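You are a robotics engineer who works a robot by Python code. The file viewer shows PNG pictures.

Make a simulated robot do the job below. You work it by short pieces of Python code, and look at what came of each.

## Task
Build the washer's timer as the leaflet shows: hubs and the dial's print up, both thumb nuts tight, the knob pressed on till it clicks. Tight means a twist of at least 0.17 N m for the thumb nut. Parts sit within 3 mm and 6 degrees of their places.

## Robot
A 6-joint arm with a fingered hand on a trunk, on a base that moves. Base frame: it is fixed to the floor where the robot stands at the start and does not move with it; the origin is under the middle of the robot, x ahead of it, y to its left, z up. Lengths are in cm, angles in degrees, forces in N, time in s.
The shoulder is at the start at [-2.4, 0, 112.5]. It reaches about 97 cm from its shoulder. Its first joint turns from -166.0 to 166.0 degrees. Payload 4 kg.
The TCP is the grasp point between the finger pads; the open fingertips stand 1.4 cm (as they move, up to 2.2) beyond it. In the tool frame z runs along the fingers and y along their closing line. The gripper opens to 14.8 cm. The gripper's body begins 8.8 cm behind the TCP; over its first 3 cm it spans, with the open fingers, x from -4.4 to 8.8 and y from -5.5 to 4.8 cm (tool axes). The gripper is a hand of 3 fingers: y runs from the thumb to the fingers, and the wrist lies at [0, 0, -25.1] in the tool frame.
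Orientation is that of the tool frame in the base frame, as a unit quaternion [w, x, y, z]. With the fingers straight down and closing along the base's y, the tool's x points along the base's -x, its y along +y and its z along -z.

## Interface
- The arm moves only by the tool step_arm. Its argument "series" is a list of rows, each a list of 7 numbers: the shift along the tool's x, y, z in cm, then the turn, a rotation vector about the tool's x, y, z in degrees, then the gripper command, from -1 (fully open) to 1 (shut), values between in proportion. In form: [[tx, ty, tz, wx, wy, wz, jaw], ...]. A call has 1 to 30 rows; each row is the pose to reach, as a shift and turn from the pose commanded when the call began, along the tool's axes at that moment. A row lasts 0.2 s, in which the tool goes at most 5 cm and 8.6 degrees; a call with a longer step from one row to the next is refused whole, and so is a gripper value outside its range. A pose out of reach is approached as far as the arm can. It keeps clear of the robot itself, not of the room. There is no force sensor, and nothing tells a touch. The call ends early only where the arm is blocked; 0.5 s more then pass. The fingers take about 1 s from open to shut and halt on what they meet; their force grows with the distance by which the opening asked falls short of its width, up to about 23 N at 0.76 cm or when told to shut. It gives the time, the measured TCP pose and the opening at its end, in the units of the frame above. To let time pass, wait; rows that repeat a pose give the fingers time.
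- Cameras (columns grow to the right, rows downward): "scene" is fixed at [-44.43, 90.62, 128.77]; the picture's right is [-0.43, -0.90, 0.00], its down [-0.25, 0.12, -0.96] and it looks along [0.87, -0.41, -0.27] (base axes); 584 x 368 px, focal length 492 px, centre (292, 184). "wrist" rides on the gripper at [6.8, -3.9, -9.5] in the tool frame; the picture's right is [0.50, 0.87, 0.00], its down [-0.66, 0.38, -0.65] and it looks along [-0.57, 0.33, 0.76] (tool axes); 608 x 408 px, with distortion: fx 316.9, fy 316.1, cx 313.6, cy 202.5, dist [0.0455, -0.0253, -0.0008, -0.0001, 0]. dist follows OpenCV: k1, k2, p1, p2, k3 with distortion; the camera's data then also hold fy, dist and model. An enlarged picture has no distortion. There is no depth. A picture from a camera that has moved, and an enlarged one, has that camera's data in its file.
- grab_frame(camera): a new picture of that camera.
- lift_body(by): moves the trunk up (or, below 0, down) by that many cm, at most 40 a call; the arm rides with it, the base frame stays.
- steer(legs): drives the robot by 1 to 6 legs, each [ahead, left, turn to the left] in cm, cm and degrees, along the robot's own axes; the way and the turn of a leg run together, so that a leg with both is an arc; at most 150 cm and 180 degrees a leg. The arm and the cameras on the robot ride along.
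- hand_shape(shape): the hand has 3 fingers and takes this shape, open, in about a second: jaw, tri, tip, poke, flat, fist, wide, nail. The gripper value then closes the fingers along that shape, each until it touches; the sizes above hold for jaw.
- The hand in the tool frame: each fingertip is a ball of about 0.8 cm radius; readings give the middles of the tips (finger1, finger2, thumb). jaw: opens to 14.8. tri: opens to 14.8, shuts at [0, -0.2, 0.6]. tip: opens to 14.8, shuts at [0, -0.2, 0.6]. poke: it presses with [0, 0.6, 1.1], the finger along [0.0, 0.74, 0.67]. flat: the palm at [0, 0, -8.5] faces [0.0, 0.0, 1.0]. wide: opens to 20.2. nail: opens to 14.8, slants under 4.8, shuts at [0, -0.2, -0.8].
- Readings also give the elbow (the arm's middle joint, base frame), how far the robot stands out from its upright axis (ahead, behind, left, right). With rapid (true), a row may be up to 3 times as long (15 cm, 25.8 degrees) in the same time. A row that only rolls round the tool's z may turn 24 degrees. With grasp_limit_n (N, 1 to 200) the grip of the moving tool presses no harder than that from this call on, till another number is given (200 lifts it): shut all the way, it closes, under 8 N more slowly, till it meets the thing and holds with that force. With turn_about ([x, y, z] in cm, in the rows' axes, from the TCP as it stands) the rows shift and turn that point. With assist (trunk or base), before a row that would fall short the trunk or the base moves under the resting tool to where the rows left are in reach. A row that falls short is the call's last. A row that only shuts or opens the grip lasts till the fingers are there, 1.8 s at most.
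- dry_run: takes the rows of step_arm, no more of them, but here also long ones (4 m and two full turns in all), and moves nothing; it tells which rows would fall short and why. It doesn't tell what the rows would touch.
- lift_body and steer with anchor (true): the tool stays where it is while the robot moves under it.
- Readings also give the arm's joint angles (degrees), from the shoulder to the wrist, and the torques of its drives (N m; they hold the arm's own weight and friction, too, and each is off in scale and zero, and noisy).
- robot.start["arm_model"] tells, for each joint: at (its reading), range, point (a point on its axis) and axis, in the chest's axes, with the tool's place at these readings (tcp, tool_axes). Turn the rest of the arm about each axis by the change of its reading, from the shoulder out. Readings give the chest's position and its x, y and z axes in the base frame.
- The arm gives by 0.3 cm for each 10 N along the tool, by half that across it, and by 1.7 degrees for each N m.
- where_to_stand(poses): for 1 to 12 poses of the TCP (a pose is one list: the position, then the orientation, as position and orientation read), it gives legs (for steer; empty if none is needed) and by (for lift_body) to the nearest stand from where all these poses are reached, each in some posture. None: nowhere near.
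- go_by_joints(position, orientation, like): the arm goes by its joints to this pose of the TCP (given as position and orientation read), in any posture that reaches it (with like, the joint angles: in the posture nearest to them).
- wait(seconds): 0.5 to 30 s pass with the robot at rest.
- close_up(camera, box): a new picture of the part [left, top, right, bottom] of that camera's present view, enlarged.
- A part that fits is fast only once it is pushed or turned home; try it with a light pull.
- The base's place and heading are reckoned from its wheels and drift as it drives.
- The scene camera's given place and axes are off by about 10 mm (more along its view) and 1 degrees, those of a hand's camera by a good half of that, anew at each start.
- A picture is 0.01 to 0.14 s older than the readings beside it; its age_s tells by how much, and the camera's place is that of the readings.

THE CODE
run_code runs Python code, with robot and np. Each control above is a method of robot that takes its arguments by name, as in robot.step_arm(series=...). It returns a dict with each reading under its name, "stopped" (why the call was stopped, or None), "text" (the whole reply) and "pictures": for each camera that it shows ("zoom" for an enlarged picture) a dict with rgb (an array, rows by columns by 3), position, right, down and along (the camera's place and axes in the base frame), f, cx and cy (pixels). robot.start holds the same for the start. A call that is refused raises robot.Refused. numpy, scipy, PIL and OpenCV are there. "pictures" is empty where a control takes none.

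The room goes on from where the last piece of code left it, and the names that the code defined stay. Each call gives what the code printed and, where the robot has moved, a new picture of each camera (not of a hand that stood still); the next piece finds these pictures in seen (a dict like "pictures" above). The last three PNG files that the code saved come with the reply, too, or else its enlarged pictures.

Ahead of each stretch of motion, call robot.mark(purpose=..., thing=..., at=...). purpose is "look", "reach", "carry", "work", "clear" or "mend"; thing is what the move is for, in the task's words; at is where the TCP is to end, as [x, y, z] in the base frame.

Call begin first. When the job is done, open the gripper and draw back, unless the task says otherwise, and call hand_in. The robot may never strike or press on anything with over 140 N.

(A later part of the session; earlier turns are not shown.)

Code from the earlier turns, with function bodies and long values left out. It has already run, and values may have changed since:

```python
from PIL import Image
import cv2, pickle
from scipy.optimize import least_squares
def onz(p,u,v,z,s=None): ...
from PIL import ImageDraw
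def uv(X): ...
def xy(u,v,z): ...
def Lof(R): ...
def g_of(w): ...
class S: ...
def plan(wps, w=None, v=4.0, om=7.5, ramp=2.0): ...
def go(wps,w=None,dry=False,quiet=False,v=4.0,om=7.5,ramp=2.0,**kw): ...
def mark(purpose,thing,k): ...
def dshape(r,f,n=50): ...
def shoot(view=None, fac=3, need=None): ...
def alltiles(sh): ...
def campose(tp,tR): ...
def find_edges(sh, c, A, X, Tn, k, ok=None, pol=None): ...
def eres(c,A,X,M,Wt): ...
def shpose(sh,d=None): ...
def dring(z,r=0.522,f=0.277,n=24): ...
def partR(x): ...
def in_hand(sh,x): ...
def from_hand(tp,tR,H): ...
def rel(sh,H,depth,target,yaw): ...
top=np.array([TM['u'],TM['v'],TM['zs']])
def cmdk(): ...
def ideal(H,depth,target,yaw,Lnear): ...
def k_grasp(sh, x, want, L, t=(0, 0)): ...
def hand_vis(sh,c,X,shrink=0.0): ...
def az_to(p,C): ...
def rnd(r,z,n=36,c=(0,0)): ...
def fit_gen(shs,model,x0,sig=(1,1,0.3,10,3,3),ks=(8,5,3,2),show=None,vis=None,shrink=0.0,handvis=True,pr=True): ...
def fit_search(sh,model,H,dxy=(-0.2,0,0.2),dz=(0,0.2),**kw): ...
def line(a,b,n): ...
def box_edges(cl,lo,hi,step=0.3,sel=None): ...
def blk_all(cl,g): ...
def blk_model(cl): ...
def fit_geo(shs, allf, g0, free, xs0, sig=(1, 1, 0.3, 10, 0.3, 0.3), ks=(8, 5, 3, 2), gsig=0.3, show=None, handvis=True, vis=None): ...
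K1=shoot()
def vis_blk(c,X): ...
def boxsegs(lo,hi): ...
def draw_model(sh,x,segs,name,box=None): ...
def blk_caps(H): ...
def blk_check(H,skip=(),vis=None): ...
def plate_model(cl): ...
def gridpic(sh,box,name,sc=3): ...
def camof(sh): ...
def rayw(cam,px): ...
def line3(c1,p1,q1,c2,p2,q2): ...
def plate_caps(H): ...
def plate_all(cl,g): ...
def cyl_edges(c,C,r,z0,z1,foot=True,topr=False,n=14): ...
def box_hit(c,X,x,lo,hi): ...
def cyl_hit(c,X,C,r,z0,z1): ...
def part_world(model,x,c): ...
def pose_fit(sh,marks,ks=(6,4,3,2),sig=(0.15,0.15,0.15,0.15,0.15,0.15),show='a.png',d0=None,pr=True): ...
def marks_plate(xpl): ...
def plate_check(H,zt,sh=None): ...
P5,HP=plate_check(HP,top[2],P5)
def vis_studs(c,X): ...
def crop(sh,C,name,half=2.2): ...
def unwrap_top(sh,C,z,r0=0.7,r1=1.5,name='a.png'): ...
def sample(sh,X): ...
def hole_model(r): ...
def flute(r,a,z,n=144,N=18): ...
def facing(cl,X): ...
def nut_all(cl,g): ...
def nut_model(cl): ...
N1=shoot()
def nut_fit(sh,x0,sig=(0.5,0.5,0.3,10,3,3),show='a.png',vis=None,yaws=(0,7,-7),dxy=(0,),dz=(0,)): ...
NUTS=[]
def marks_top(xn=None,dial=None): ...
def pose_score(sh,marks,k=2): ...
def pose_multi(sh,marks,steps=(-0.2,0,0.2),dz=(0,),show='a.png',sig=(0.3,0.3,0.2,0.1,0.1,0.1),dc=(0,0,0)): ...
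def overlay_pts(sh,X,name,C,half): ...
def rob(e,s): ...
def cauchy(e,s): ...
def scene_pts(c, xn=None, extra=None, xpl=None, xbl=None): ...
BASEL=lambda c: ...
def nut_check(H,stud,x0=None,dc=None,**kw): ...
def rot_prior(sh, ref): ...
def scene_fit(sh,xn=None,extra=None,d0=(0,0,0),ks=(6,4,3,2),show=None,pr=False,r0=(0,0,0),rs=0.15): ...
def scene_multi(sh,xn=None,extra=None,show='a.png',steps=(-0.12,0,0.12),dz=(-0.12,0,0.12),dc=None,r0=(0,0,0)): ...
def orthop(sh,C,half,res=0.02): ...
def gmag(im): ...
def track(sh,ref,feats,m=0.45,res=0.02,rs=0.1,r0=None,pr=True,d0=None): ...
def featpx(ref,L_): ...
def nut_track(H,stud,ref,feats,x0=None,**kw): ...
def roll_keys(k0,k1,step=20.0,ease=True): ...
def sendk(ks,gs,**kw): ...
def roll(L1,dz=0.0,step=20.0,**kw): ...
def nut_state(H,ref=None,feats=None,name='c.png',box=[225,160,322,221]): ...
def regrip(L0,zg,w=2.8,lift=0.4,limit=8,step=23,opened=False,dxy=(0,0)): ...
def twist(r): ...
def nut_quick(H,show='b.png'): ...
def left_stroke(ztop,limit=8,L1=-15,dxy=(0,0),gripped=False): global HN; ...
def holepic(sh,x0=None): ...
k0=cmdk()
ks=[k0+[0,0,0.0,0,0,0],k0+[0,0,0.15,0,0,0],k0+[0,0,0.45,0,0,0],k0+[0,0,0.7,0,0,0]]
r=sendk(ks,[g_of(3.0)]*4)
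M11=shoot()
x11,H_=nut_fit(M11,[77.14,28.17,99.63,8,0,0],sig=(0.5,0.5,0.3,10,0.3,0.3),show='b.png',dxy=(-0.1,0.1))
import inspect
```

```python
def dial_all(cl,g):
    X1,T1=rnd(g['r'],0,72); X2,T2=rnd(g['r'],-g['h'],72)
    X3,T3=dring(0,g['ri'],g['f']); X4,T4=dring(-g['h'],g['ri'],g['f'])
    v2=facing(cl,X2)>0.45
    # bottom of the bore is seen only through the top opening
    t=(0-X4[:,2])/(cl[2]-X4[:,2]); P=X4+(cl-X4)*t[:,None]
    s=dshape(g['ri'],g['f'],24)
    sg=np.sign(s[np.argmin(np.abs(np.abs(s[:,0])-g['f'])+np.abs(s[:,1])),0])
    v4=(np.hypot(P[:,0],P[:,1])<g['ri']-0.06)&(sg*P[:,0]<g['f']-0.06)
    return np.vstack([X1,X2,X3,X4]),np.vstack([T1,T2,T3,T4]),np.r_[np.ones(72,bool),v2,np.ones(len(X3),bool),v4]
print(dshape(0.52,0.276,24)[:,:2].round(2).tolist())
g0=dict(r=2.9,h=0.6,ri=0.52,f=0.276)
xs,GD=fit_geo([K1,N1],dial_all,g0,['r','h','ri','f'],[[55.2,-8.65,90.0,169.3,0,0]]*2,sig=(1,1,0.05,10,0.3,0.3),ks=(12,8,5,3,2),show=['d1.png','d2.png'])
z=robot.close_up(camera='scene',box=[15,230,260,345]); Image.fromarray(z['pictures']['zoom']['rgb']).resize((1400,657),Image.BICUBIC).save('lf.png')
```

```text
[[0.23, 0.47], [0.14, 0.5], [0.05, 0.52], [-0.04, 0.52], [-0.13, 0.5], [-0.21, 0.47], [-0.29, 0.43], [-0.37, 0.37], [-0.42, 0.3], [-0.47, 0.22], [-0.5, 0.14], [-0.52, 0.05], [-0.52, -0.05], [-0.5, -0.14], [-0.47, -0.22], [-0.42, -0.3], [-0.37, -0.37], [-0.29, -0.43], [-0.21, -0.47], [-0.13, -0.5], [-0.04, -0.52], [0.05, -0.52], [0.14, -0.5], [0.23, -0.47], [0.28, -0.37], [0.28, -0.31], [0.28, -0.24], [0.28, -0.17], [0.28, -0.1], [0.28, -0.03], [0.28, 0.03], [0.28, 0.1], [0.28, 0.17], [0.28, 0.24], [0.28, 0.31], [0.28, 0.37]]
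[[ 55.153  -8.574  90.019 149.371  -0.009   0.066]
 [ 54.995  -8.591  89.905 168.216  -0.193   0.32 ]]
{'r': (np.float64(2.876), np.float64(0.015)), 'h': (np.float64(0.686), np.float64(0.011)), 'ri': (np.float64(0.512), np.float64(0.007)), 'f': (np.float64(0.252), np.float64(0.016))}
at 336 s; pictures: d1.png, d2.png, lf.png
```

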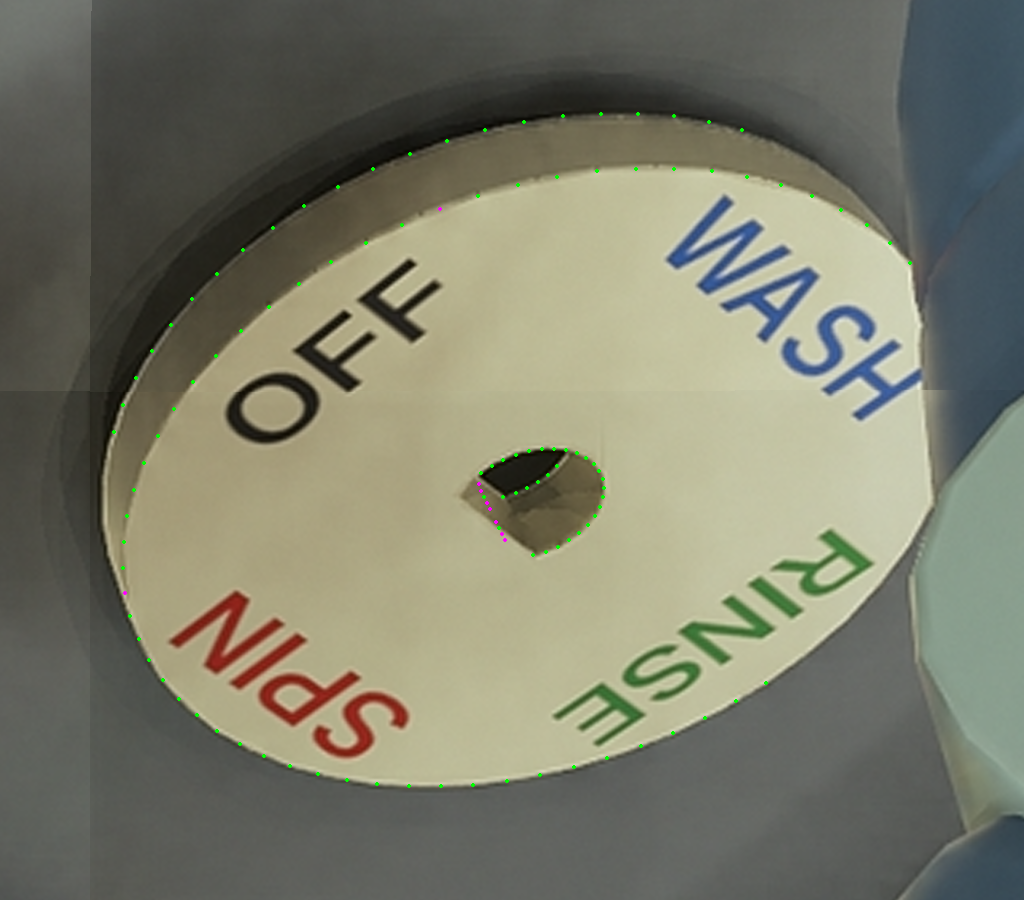

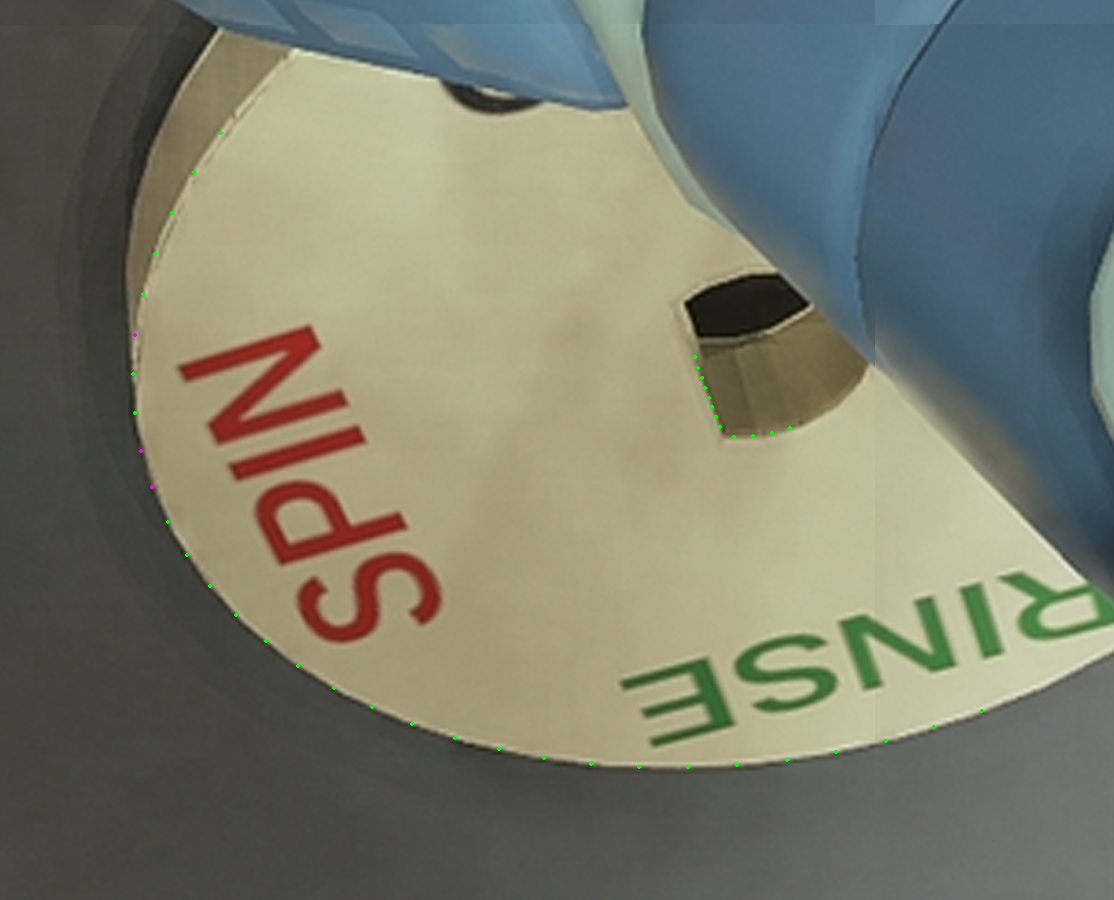

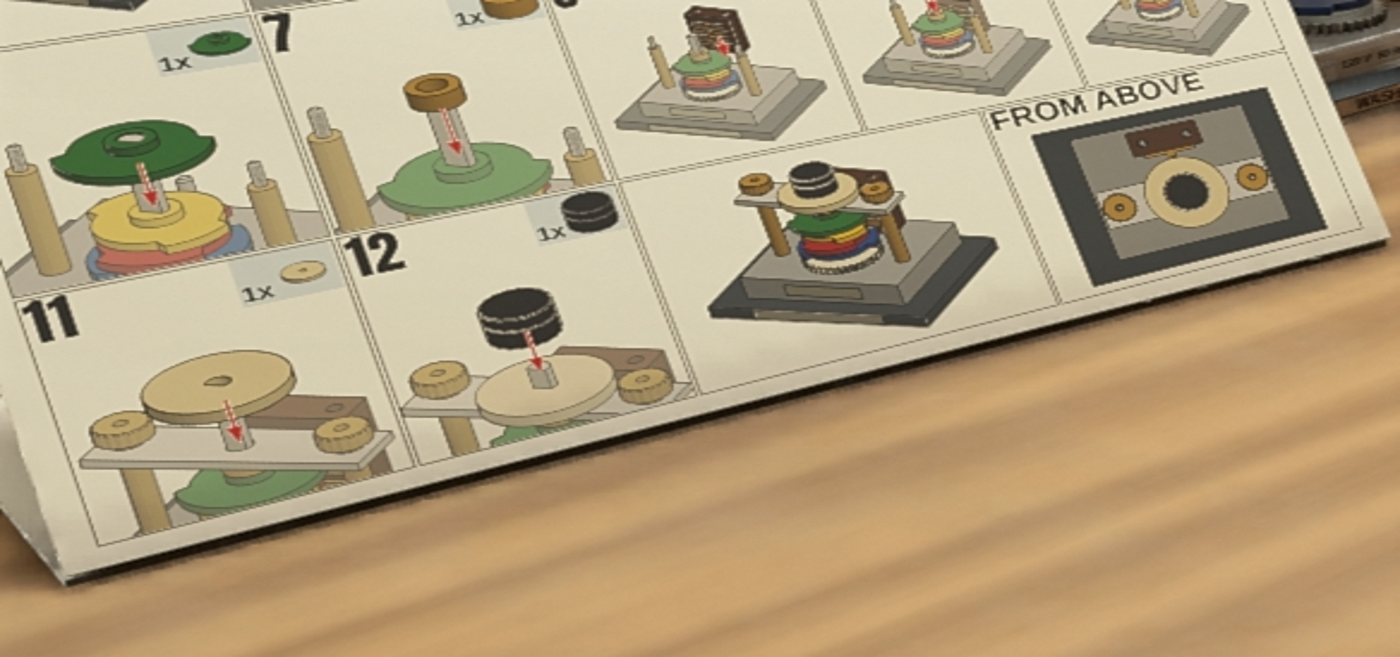

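```python
def topview(sh,x,half=3.1,res=0.01,z=0.0):
    g=np.arange(-half,half+1e-6,res); A,B=np.meshgrid(g,g[::-1]); Xl=np.c_[A.ravel(),B.ravel(),np.full(A.size,z)]
    X=partR(x).apply(Xl)+xy(*x[:3]); return sample(sh,X).reshape(len(g),len(g),3)
xK=xs[0].copy(); xK[3]=168.5
im=topview(K1,xK,res=0.006); 
I=Image.fromarray(np.clip(im,0,255).astype(np.uint8)); d=ImageDraw.Draw(I); n=I.size[0]
for t in np.arange(-3,3.01,0.5):
    p=(t+3.1)/0.006; d.line([(p,0),(p,n)],fill=(255,0,255) if abs(t)<1e-6 else (120,160,255),width=1); d.line([(0,p),(n,p)],fill=(255,0,255) if abs(t)<1e-6 else (120,160,255),width=1)
I.save('d1.png')
```

```text
at 336 s; pictures: d1.png
```

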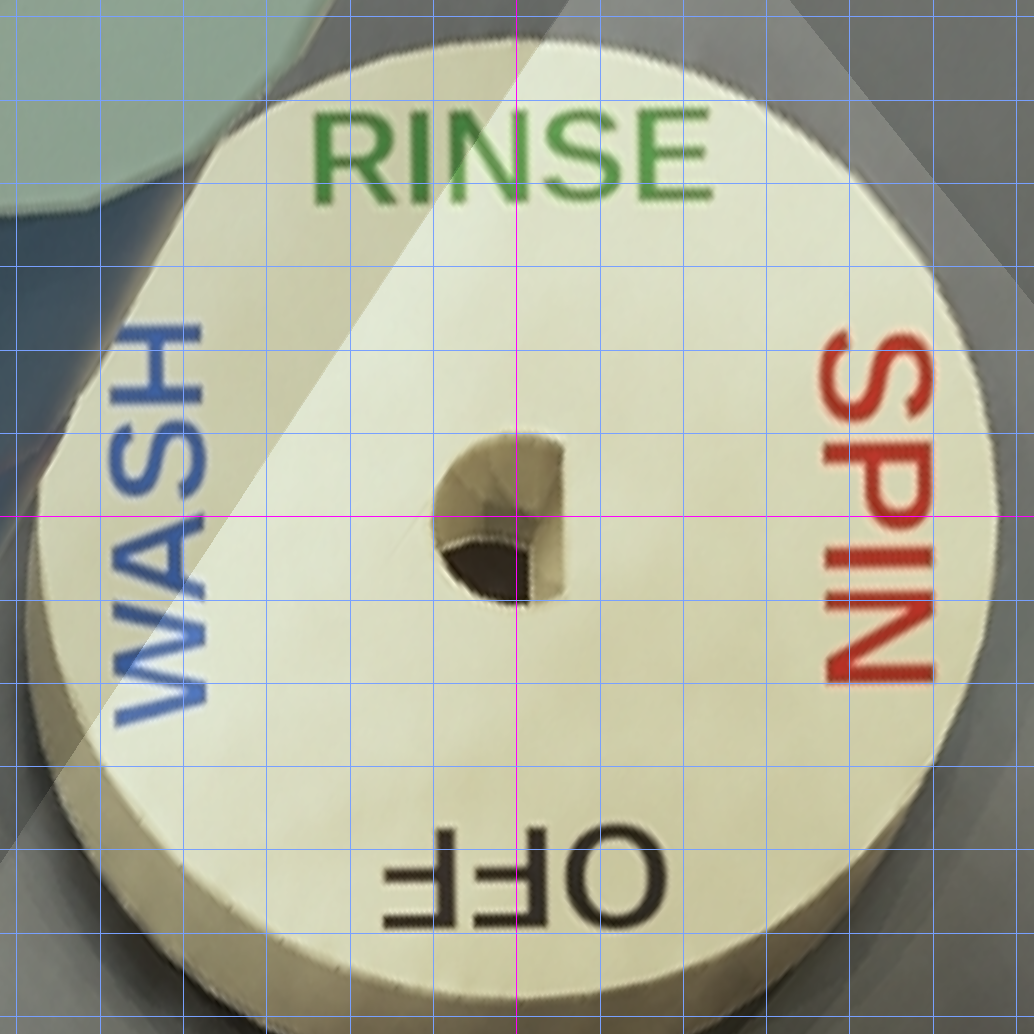

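```python
xK[3]=169.3; TPL=topview(K1,xK,res=0.01)
kh=np.array([55.1,-8.6,92.2,109.7])
wps=[[77.03,28.24,101.9,66],[75.0,24.5,103.2,70],[58.5,-2.0,96.6,103],[55.3,-8.2,93.4,109.2],kh]
Q,gs=plan(wps,7.4,4.0,7.5); print(np.round(Q[:,:4],1))
go(wps,7.4,dry=True)
```

```text
[[ 77.   28.2 101.4  66. ]
 [ 76.   26.4 103.   68. ]
 [ 74.1  23.  103.2  71.8]
 [ 72.1  19.6 102.9  75.8]
 [ 70.   16.3 102.3  80. ]
 [ 67.9  13.1 101.6  84.2]
 [ 65.8   9.9 100.7  88.5]
 [ 63.7   6.7  99.7  92.6]
 [ 61.7   3.5  98.6  96.6]
 [ 59.8   0.3  97.4 100.5]
 [ 58.   -3.   96.2 104.1]
 [ 56.3  -6.3  94.9 107.3]
 [ 55.2  -8.3  93.1 109.4]
 [ 55.1  -8.6  92.2 109.7]]
14 every row is in reach
fingertips at the last pose, as now bent (base frame): [[55.3, 13.6, 91.6], [54.7, 17.2, 91.6], [58.4, 16.0, 91.6]]
at 336 s; pictures: scene, wrist
```

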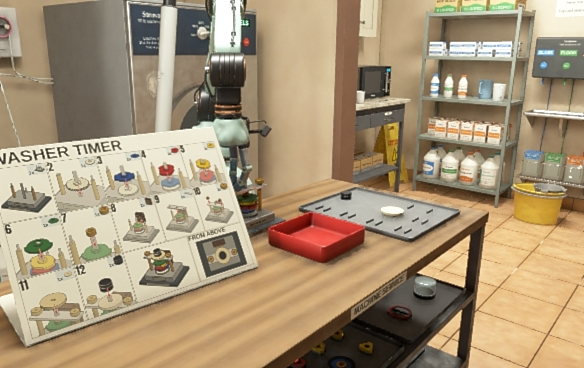

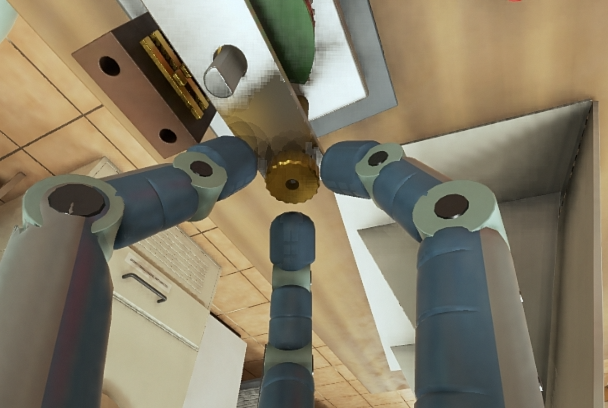

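```python
wps[0]=[77.03,28.24,102.3,66]; wps[1]=[75.0,24.5,103.4,70]
mark('reach','dial',[55.1,-8.6,90.25])
r=go(wps,7.4)
D1=shoot(); alltiles(D1); D1['d']=np.r_[(S.p-shpose(D1,np.zeros(6))[0])*0.5,0,0,0]
GD=dict(r=2.88,h=0.69,ri=0.515,f=0.277)
def dial_model(cl):
    X,T,v=dial_all(cl,GD); return X[v],T[v]
xD1=fit_gen(D1,dial_model,[55.1,-8.6,89.97,169.3,0,0],sig=(1,1,0.3,0.5,0.5,0.5),ks=(14,8,5,3,2),show='d1.png')
```

```text
t 339.6 uvz [55.248 -8.561 92.24 ] L 109.89 tilt [0.256 0.013] err [0.148 0.039 0.04 ] w 7.3 stop None
  tips [[3.81, 2.18, 0.64], [-3.89, 2.26, 0.59], [-0.04, -4.4, 0.62]] j [85.7, 50.7, 0.0, 71.8, 9.2, 57.5, 9.2] tq [3.58, -25.89, -0.83, -5.4, 0.19, 0.05, -0.12] trunk [-27.5, 4.2]
x [ 55.114  -8.613  89.87  169.282   0.123  -0.251] sd [0.003 0.008 0.015 0.446 0.179 0.19 ] n 140 / 140 med|e| 0.23
at 340 s; pictures: scene, wrist, d1.png
```

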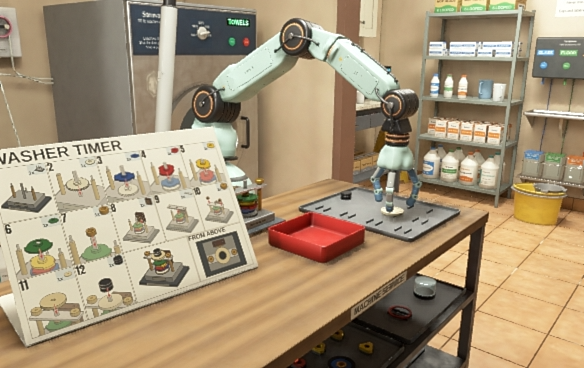

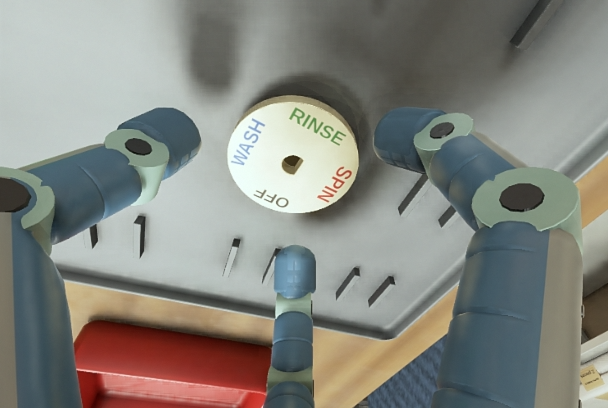

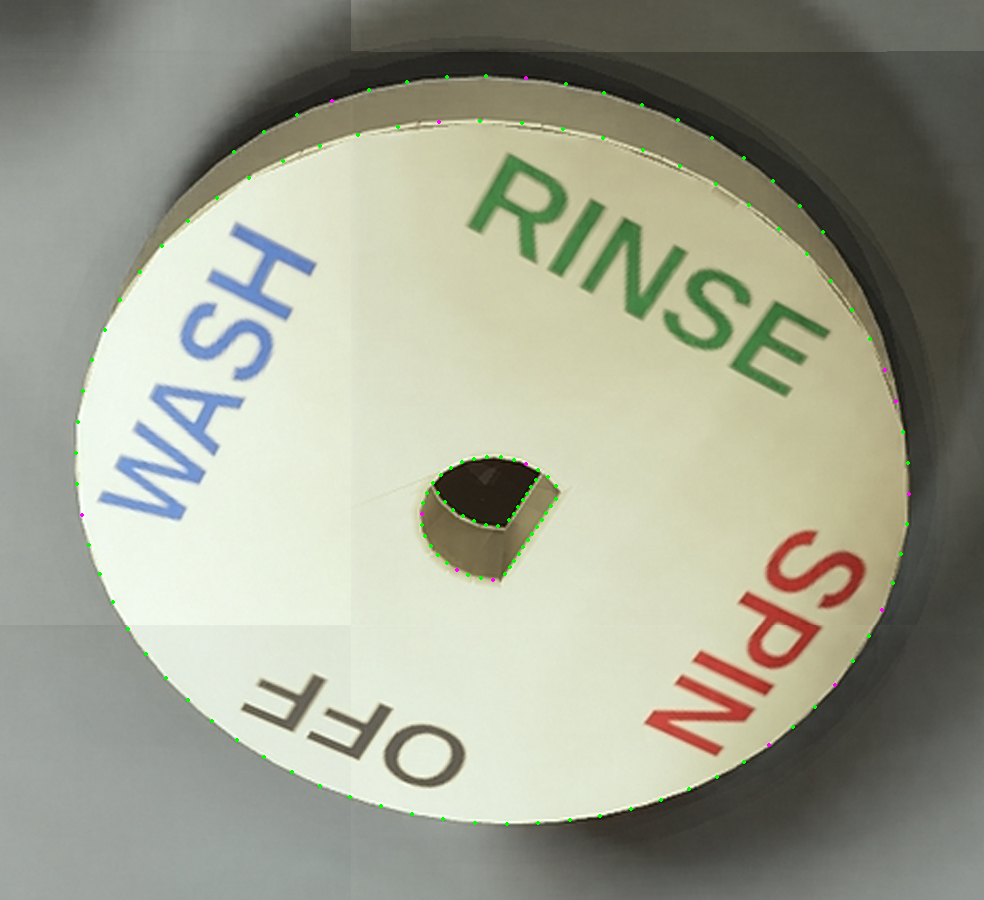

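```python
cam=camof(D1)
for nm,p in [('r1a',(400,212)),('r1b',(426,178)),('r2',(441,222)),('r3',(236,243)),('r4',(276,250)),('r5',(357,272)),('r6',(141,220))]:
    X=uv(onz(cam,*p,89.2)); d=X[:2]-xD1[:2]; print(nm,X.round(2),'dist %.2f az %.0f'%(np.hypot(*d),np.degrees(np.arctan2(d[1],d[0]))))
print('fingers az',109.7,229.7-360,-10.3)
# shared-pose fit for the height
def joint(shs,x0,g0):
    y0=np.r_[x0[:4],g0['r'],g0['h']]; y=y0.copy()
    cams=[campose(*shpose(sh)) for sh in shs]
    D=[]
    for sh,(c,A),x in zip(shs,cams,[np.r_[xs[0][:3],169.3,0,0],np.r_[xs[1][:3],169.3,0,0],xD1]):
        cl=partR(x).inv().apply(c-xy(*x[:3])); Xl,Tl,v=dial_all(cl,g0); X=partR(x).apply(Xl)+xy(*x[:3])
        M,Wt=find_edges(sh,c,A,X,partR(x).apply(Tl),3,v&hand_vis(sh,c,X)); D.append((c,A,cl,M,Wt))
    def res(y):
        g=dict(g0); g['r']=y[4]; g['h']=y[5]; out=[]
        for i,(c,A,cl,M,Wt) in enumerate(D):
            x=np.r_[y[:3]+y[6+3*i:9+3*i],y[3],0,0]; out.append(eres(c,A,partR(x).apply(dial_all(cl,g)[0])+xy(*x[:3]),M,Wt))
        return np.r_[np.concatenate(out),y[6:]/0.06]
    s=least_squares(res,np.r_[y,np.zeros(9)],loss='soft_l1',f_scale=0.5); print(s.x.round(3),np.sqrt(np.diag(np.linalg.inv(s.jac.T@s.jac)))[:6].round(3))
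joint([K1,N1,D1],xD1,GD)
print(k_grasp(D1,xD1,[0,0,0.28],109.7))
```

```text
r1a [48.82 -7.26 89.2 ] dist 6.44 az 168
r1b [48.77 -9.64 89.2 ] dist 6.42 az -171
r2 [46.38 -7.37 89.2 ] dist 8.82 az 172
r3 [56.5  -1.88 89.2 ] dist 6.88 az 78
r4 [54.16 -2.07 89.2 ] dist 6.61 az 98
r5 [48.76 -1.79 89.2 ] dist 9.32 az 133
r6 [61.62 -1.98 89.2 ] dist 9.29 az 46
fingers az 109.7 -130.3 -10.3
[ 55.092  -8.606  89.894 169.192   2.894   0.682   0.017  -0.047   0.03   -0.078   0.009   0.006   0.015   0.02   -0.064] [0.053 0.053 0.072 0.763 0.01  0.007]
[ 55.062  -8.611  90.202 109.7     0.      0.   ]
at 340 s; pictures: none, as the robot has not moved
```

```python
kg=np.array([55.05,-8.61,90.22,109.7])
r=go([kg],6.6,v=1.2)
D2=shoot(); alltiles(D2); D2['d']=np.r_[(S.p-shpose(D2,np.zeros(6))[0])*0.5,0,0,0]
GD=dict(r=2.89,h=0.685,ri=0.518,f=0.277)
x0=xD1.copy(); x0[2]=89.9
xD2=fit_gen(D2,dial_model,x0,sig=(1,1,0.3,0.5,0.5,0.5),ks=(14,8,5,3,2),show='d1.png')
print(in_hand(D2,xD2)[0])
```

```text
t 340.6 uvz [55.118 -8.651 90.24 ] L 109.89 tilt [ 0.213 -0.143] err [ 0.068 -0.041  0.02 ] w 6.66 stop None
  tips [[3.45, 2.04, 0.46], [-3.5, 1.94, 0.59], [-0.01, -4.07, 0.6]] j [85.5, 52.5, 0.0, 71.9, 9.5, 55.6, 9.0] tq [3.43, -26.26, -0.91, -5.79, 0.16, -0.01, -0.19] trunk [-27.5, 4.2]
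x [ 55.164  -8.584  89.857 169.172   0.091  -0.282] sd [0.003 0.007 0.011 0.507 0.142 0.149] n 138 / 138 med|e| 0.26
[ 0.004 -0.08   0.33 ]
at 341 s; pictures: scene, wrist, d1.png
```

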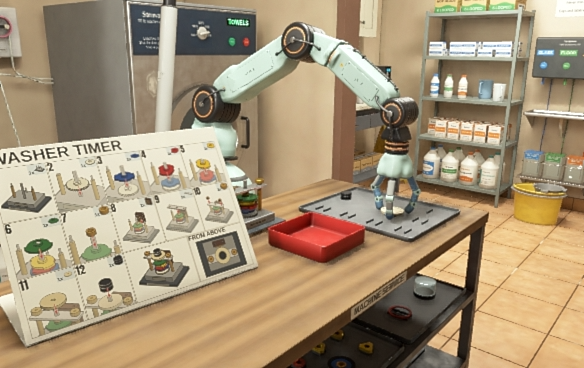

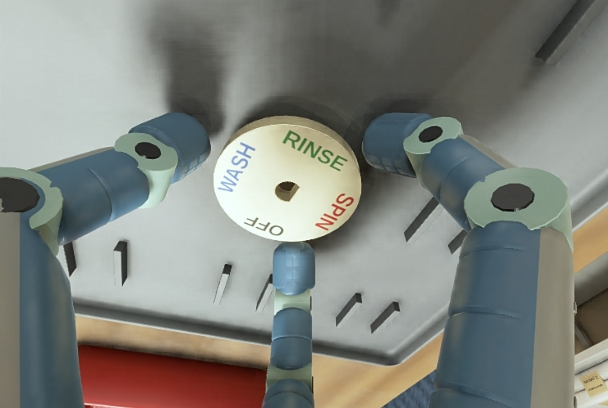

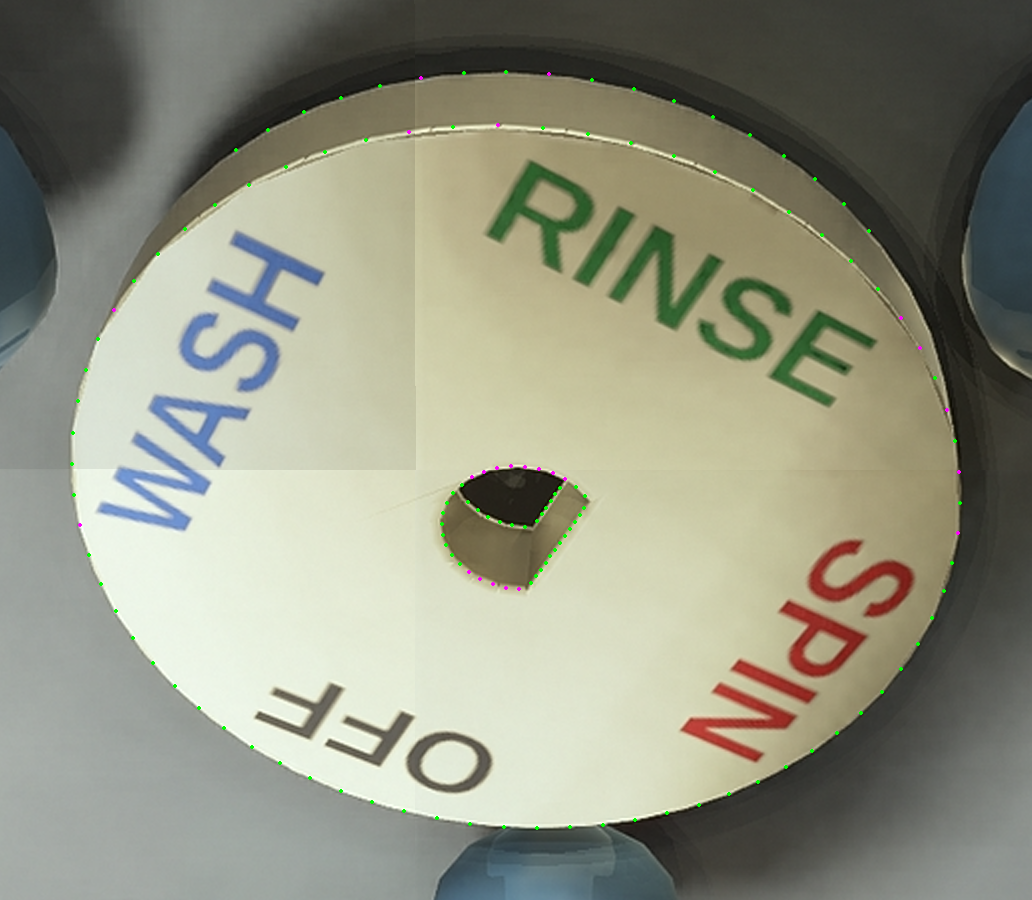

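```python
kg2=np.array([55.08,-8.57,90.10,109.7,0,0])
r=sendk([kg2,kg2,kg2,kg2,kg2],[g_of(6.25),g_of(5.9),g_of(5.6),g_of(5.3),g_of(5.3)],grasp_limit_n=8)
D3=shoot(); alltiles(D3); D3['d']=np.r_[(S.p-shpose(D3,np.zeros(6))[0])*0.5,0,0,0]
xD3=fit_gen(D3,dial_model,xD2,sig=(1,1,0.3,1,2,2),ks=(14,8,5,3,2),show='d1.png')
print(in_hand(D3,xD3)[0])
```

```text
t 342.2 uvz [55.097 -8.536 90.02 ] L 109.89 tilt [ 0.213 -0.143] err [ 0.017  0.034 -0.08 ] w 5.53 stop None
  tips [[2.94, 1.68, 0.46], [-2.89, 1.73, 0.59], [-0.03, -3.59, 0.61]] j [85.5, 52.5, 0.0, 71.9, 9.5, 55.5, 9.0] tq [2.97, -25.72, -0.69, -5.52, 0.16, 0.07, -0.13] trunk [-27.5, 4.2]
x [ 55.16   -8.59   89.861 168.279   0.332  -0.162] sd [0.003 0.008 0.012 0.882 0.148 0.163] n 128 / 138 med|e| 0.23
[ 0.027 -0.127  0.194]
at 342 s; pictures: scene, wrist, d1.png
```

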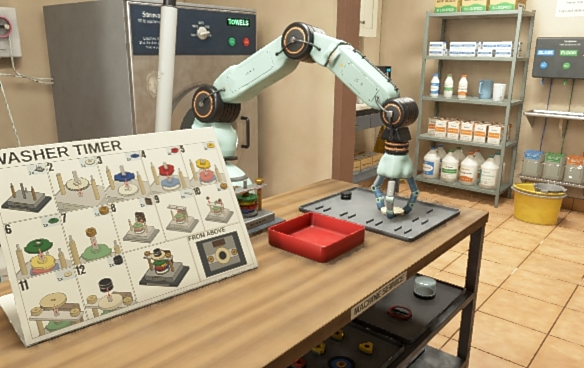

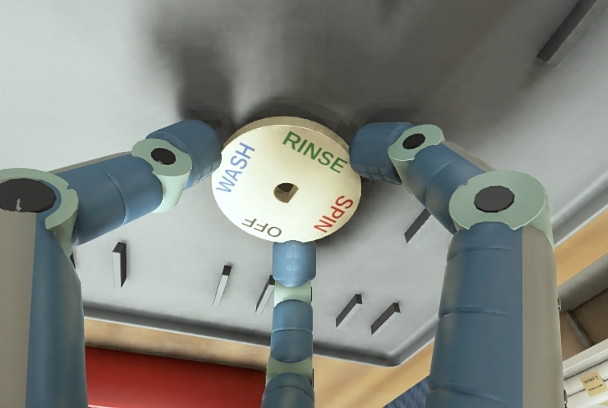

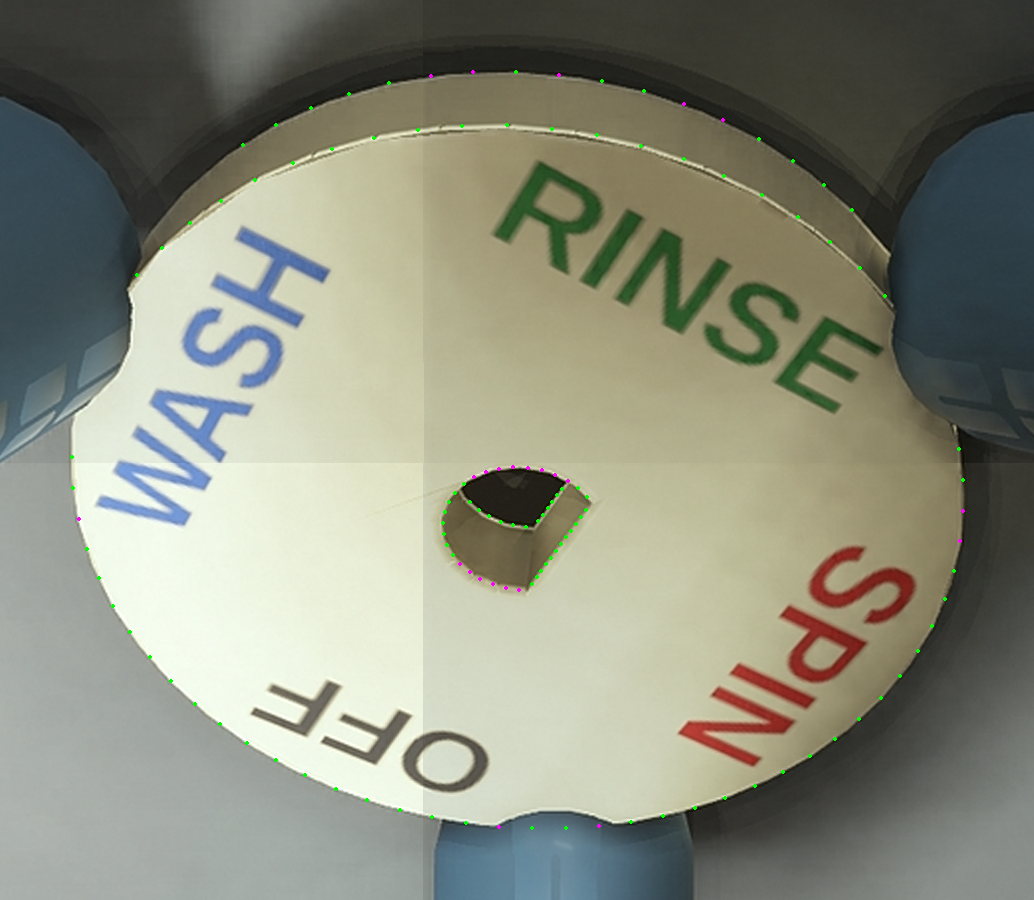

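```python
def textmap(im):
    g=im.astype(np.float32).min(2); bg=cv2.medianBlur(cv2.dilate(g,np.ones((25,25))).astype(np.float32),5); bg=cv2.GaussianBlur(bg,(0,0),8)
    return np.clip(1-g/np.maximum(bg,1),0,1).astype(np.float32)
gg=np.arange(-3.1,3.1+1e-6,0.01); GA,GB=np.meshgrid(gg,gg[::-1]); GR=np.hypot(GA,GB)
MASK=((np.maximum(np.abs(GA),np.abs(GB))>1.7)&(np.maximum(np.abs(GA),np.abs(GB))<2.6)&(np.minimum(np.abs(GA),np.abs(GB))<1.35)&(GR<2.8))
def text_square(sh,x):
    # heading at which the letters' strokes line up with the axes
    out=[]
    for dy in np.arange(-2,2.01,0.25):
        y=x.copy(); y[3]+=dy; t=textmap(topview(sh,y))*MASK; s=0
        for m,ax in [((GB>1.7),1),((GB<-1.7),1),((GA>1.7),0),((GA<-1.7),0)]:
            p=(t*m).sum(ax); s+=(np.diff(p)**2).sum()
        out.append((y[3],s))
    out=np.array(out); i=out[:,1].argmax(); i=min(max(i,2),len(out)-3); c=np.polyfit(out[i-2:i+3,0]-out[i,0],out[i-2:i+3,1],2); return out[i,0]-c[1]/2/c[0]
yy=text_square(D2,xD2); print('D2',yy,'D1',text_square(D1,xD1),'D3',text_square(D3,xD3))
xT=xD2.copy(); xT[3]=yy; TPL=textmap(topview(D2,xT))
def dial_fit(sh,x0,show=None,ks=(14,8,5,3,2),sig=(1,1,0.3,3,2,2)):
    x=fit_gen(sh,dial_model,x0,sig=sig,ks=ks,pr=False)
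    for it in range(2):
        t=cv2.GaussianBlur(textmap(topview(sh,x)),(0,0),3 if it==0 else 1.5); W=np.eye(2,3,dtype=np.float32)
        cc,W=cv2.findTransformECC(cv2.GaussianBlur(TPL*MASK,(0,0),3 if it==0 else 1.5),t,W,cv2.MOTION_EUCLIDEAN,(3,100,1e-6),MASK.astype(np.uint8),1)
        a=np.degrees(np.arctan2(W[1,0],W[0,0])); x[3]-=a; c=W@np.array([310,310,1])-310
        x=fit_gen(sh,dial_model,x,sig=(1,1,0.3,0.02,2,2),ks=(3,2),pr=it==1,show=show if it==1 else None)
    print('print match %.3f'%cc,'shift',(c*0.01).round(3)); return x
xD3=dial_fit(D3,xD3); HD=in_hand(D3,xD3); print(HD[0])
kk=ideal(HD,GD['h'],top+[0,0,0.5],179.6,120); print(kk)
wps=[[55.08,-8.57,92.6,109.7],[57.5,-4.0,97.5,111],[73.5,18.0,103.2,119],[kk[0]-0.3,kk[1]-0.5,102.6,kk[3],kk[4],kk[5]],kk]
Q,gs=plan(wps,None,4.0,7.5); print(np.round(Q,1))
```

```text
D2 169.28785993584745 D1 169.38428704147765 D3 168.36611923258747
x [ 55.16   -8.59   89.861 168.357   0.329  -0.152] sd [0.003 0.008 0.012 0.02  0.148 0.163] n 128 / 138 med|e| 0.26
print match 0.989 shift [ 0.001 -0.   ]
[ 0.027 -0.127  0.194]
[ 76.965  23.406 101.691 121.121   0.658  -0.341]
[[ 55.1  -8.6  91.  109.7   0.    0. ]
 [ 55.2  -8.3  93.8 109.8   0.    0. ]
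 [ 56.5  -5.9  96.3 110.4   0.    0. ]
 [ 58.1  -3.   98.  111.3   0.    0. ]
 [ 60.1  -0.1  99.3 112.3   0.    0. ]
 [ 62.2   2.8 100.4 113.3   0.    0. ]
 [ 64.3   5.7 101.3 114.3   0.    0. ]
 [ 66.6   8.6 102.1 115.4   0.    0. ]
 [ 68.8  11.6 102.7 116.5   0.    0. ]
 [ 71.1  14.5 103.  117.6   0.    0. ]
 [ 73.2  17.6 103.2 118.8   0.    0. ]
 [ 75.3  20.7 103.1 120.3   0.3  -0.2]
 [ 76.7  23.  102.5 121.1   0.7  -0.3]
 [ 77.   23.4 101.7 121.1   0.7  -0.3]]
at 342 s; pictures: none, as the robot has not moved
```

```python
kk2=kk.copy(); kk2[4:]=[0.3,-0.15]
wps[-2]=[kk[0]-0.3,kk[1]-0.5,102.6,kk[3],kk2[4],kk2[5]]; wps[-1]=kk2
mark('carry','dial',[kk[0],kk[1],99.7])
r=go(wps,None,v=3.6,ramp=2.5)
D4=shoot(); alltiles(D4); D4['d']=np.r_[(S.p-shpose(D4,np.zeros(6))[0])*0.5,0,0,0]
xD4=dial_fit(D4,from_hand(*shpose(D4),HD),show='d1.png'); HD4=in_hand(D4,xD4); print(HD4[0]); rel(D4,HD4,GD['h'],top,179.6)
z=robot.close_up(camera='scene',box=[225,160,322,221]); Image.fromarray(z['pictures']['zoom']['rgb']).resize((1168,736),Image.BICUBIC).save('sc.png')
```

```text
t 345.7 uvz [ 77.18  23.25 101.8 ] L 120.94 tilt [ 0.545 -0.178] err [ 0.215 -0.157  0.109] w 5.58 stop None
  tips [[3.12, 1.68, 0.53], [-3.01, 1.56, 0.49], [-0.03, -3.59, 0.61]] j [124.8, 28.8, 0.0, 103.2, 7.7, 53.0, -40.8] tq [1.89, -18.0, -0.83, -5.95, 0.03, 0.05, -0.06] trunk [-27.5, 4.2]
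x [ 77.173  23.381 101.538 179.547   0.622  -0.496] sd [0.005 0.009 0.014 0.02  0.176 0.181] n 129 / 138 med|e| 0.40
print match 0.970 shift [0.001 0.001]
[ 0.031 -0.155  0.19 ]
foot-target [0.071 0.007 0.54 ] yaw err -0.05 lean [ 0.622 -0.496] | tcp-cmd [0.052 0.004 0.036] L-cmd -0.22 tool tilt [ 0.432 -0.227]
at 346 s; pictures: scene, wrist, d1.png, sc.png
```

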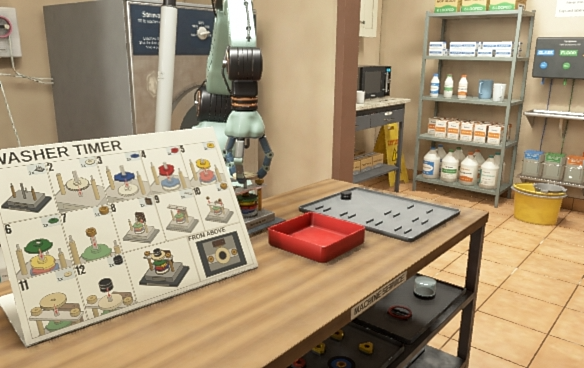

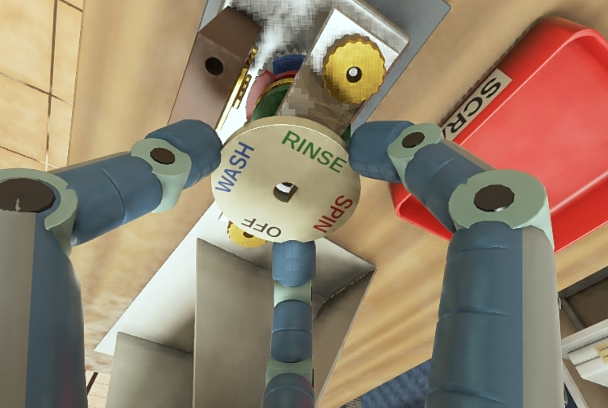

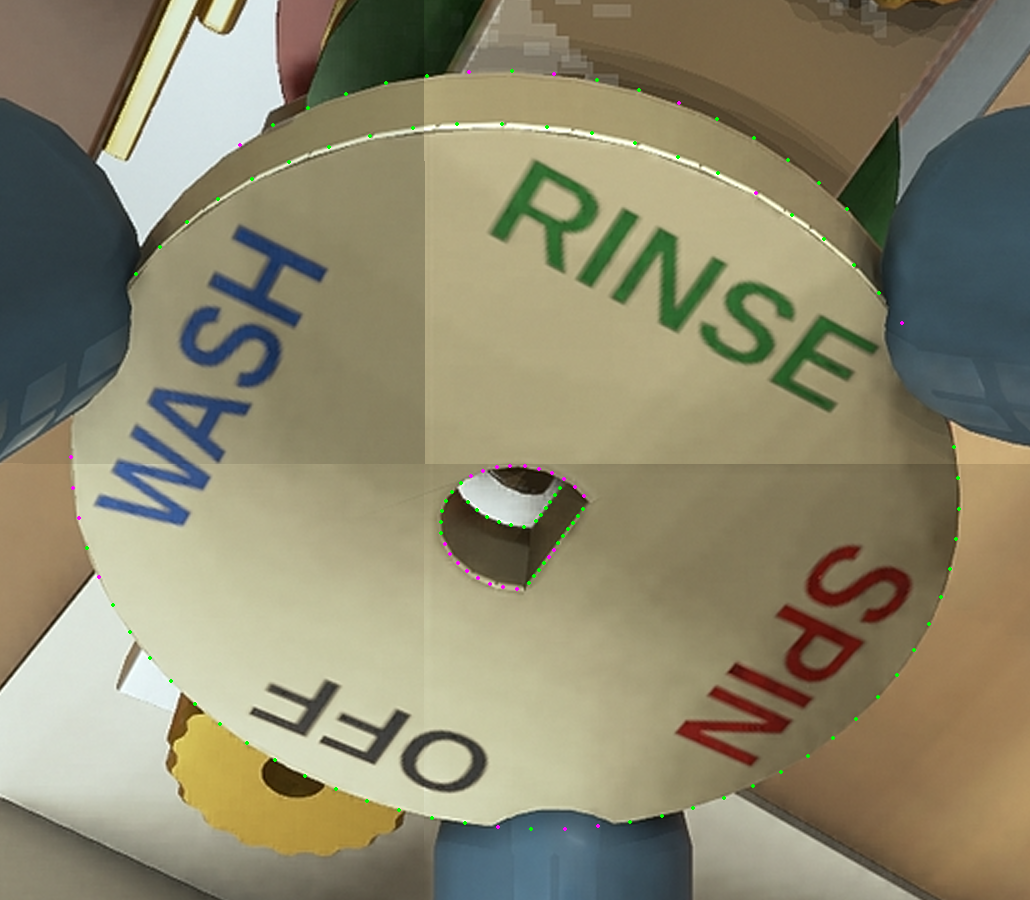

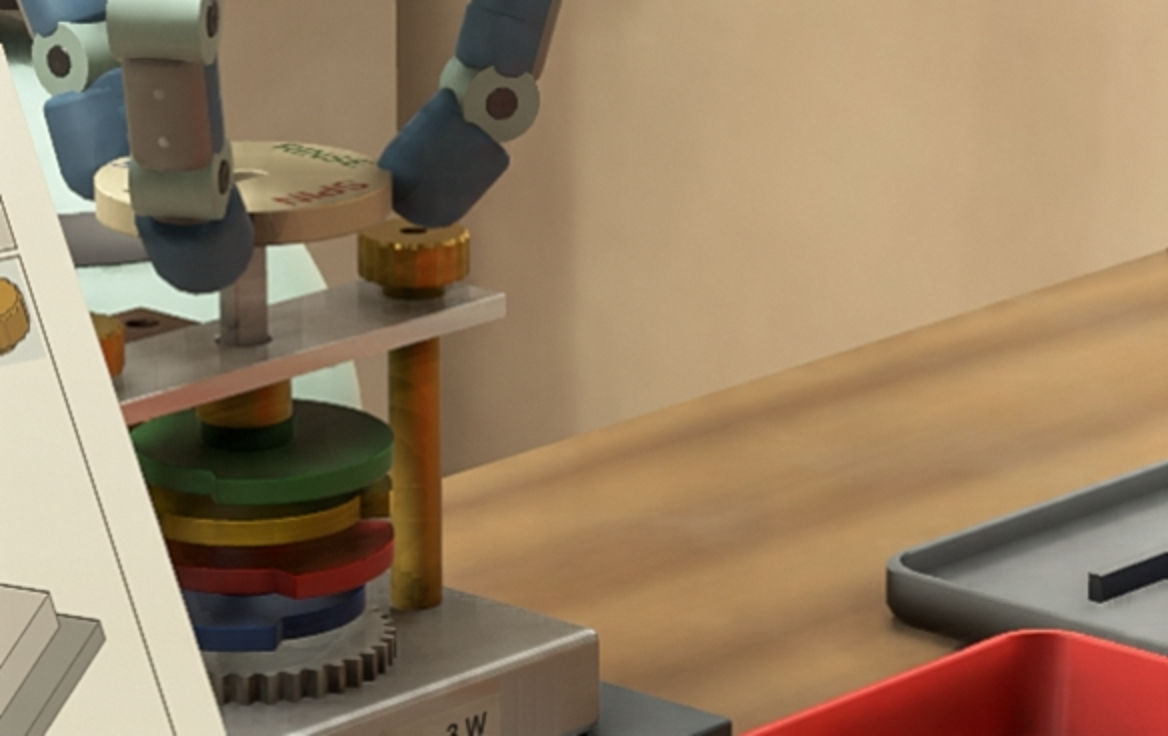

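```python
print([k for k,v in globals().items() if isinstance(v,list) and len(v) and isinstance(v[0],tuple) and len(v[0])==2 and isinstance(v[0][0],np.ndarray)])
for n in ['P5','P6','P7','P8','N9']:
    sh=globals()[n]; tp,tR=shpose(sh); print(n,uv(tp).round(2),round(Lof(tR),1),len(sh['tiles']),np.round(sh['d'],3))
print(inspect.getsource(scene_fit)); print(NUTS)
gridpic(D4,(130,0,470,280),'g1.png',3); gridpic(P5,(130,0,470,280),'g2.png',3)
```

```text
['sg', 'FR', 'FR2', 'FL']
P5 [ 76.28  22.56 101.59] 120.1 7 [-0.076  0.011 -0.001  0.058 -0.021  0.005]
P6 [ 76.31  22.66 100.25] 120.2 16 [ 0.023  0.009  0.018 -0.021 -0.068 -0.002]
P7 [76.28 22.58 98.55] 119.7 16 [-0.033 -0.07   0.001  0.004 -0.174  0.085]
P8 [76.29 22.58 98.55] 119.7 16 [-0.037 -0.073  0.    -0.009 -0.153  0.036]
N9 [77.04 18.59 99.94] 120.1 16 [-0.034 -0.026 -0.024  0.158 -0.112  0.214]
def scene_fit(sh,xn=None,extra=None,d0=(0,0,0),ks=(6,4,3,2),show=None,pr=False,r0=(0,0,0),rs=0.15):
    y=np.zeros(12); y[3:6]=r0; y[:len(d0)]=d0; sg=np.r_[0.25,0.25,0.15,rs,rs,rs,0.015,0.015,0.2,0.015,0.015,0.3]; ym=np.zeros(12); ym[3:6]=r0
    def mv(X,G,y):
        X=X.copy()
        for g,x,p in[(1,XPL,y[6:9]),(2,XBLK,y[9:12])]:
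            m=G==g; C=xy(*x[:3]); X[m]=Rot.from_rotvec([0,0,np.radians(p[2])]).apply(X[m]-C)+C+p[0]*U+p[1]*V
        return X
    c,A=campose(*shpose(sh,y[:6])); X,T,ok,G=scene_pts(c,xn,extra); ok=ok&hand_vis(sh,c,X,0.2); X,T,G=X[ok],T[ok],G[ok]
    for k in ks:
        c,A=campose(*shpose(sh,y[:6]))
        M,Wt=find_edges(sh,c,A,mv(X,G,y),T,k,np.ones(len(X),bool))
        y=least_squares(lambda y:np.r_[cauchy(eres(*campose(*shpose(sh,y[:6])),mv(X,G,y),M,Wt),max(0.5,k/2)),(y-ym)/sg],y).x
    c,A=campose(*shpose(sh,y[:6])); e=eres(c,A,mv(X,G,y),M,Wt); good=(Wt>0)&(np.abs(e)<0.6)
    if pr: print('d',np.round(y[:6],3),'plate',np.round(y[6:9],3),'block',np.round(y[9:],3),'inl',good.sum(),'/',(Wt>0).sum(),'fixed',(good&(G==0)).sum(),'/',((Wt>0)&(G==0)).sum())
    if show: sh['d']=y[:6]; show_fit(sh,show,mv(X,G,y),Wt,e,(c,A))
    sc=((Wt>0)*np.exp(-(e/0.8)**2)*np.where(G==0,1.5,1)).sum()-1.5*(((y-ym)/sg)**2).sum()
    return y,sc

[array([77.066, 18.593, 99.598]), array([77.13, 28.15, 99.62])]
at 346 s; pictures: g1.png, g2.png
```

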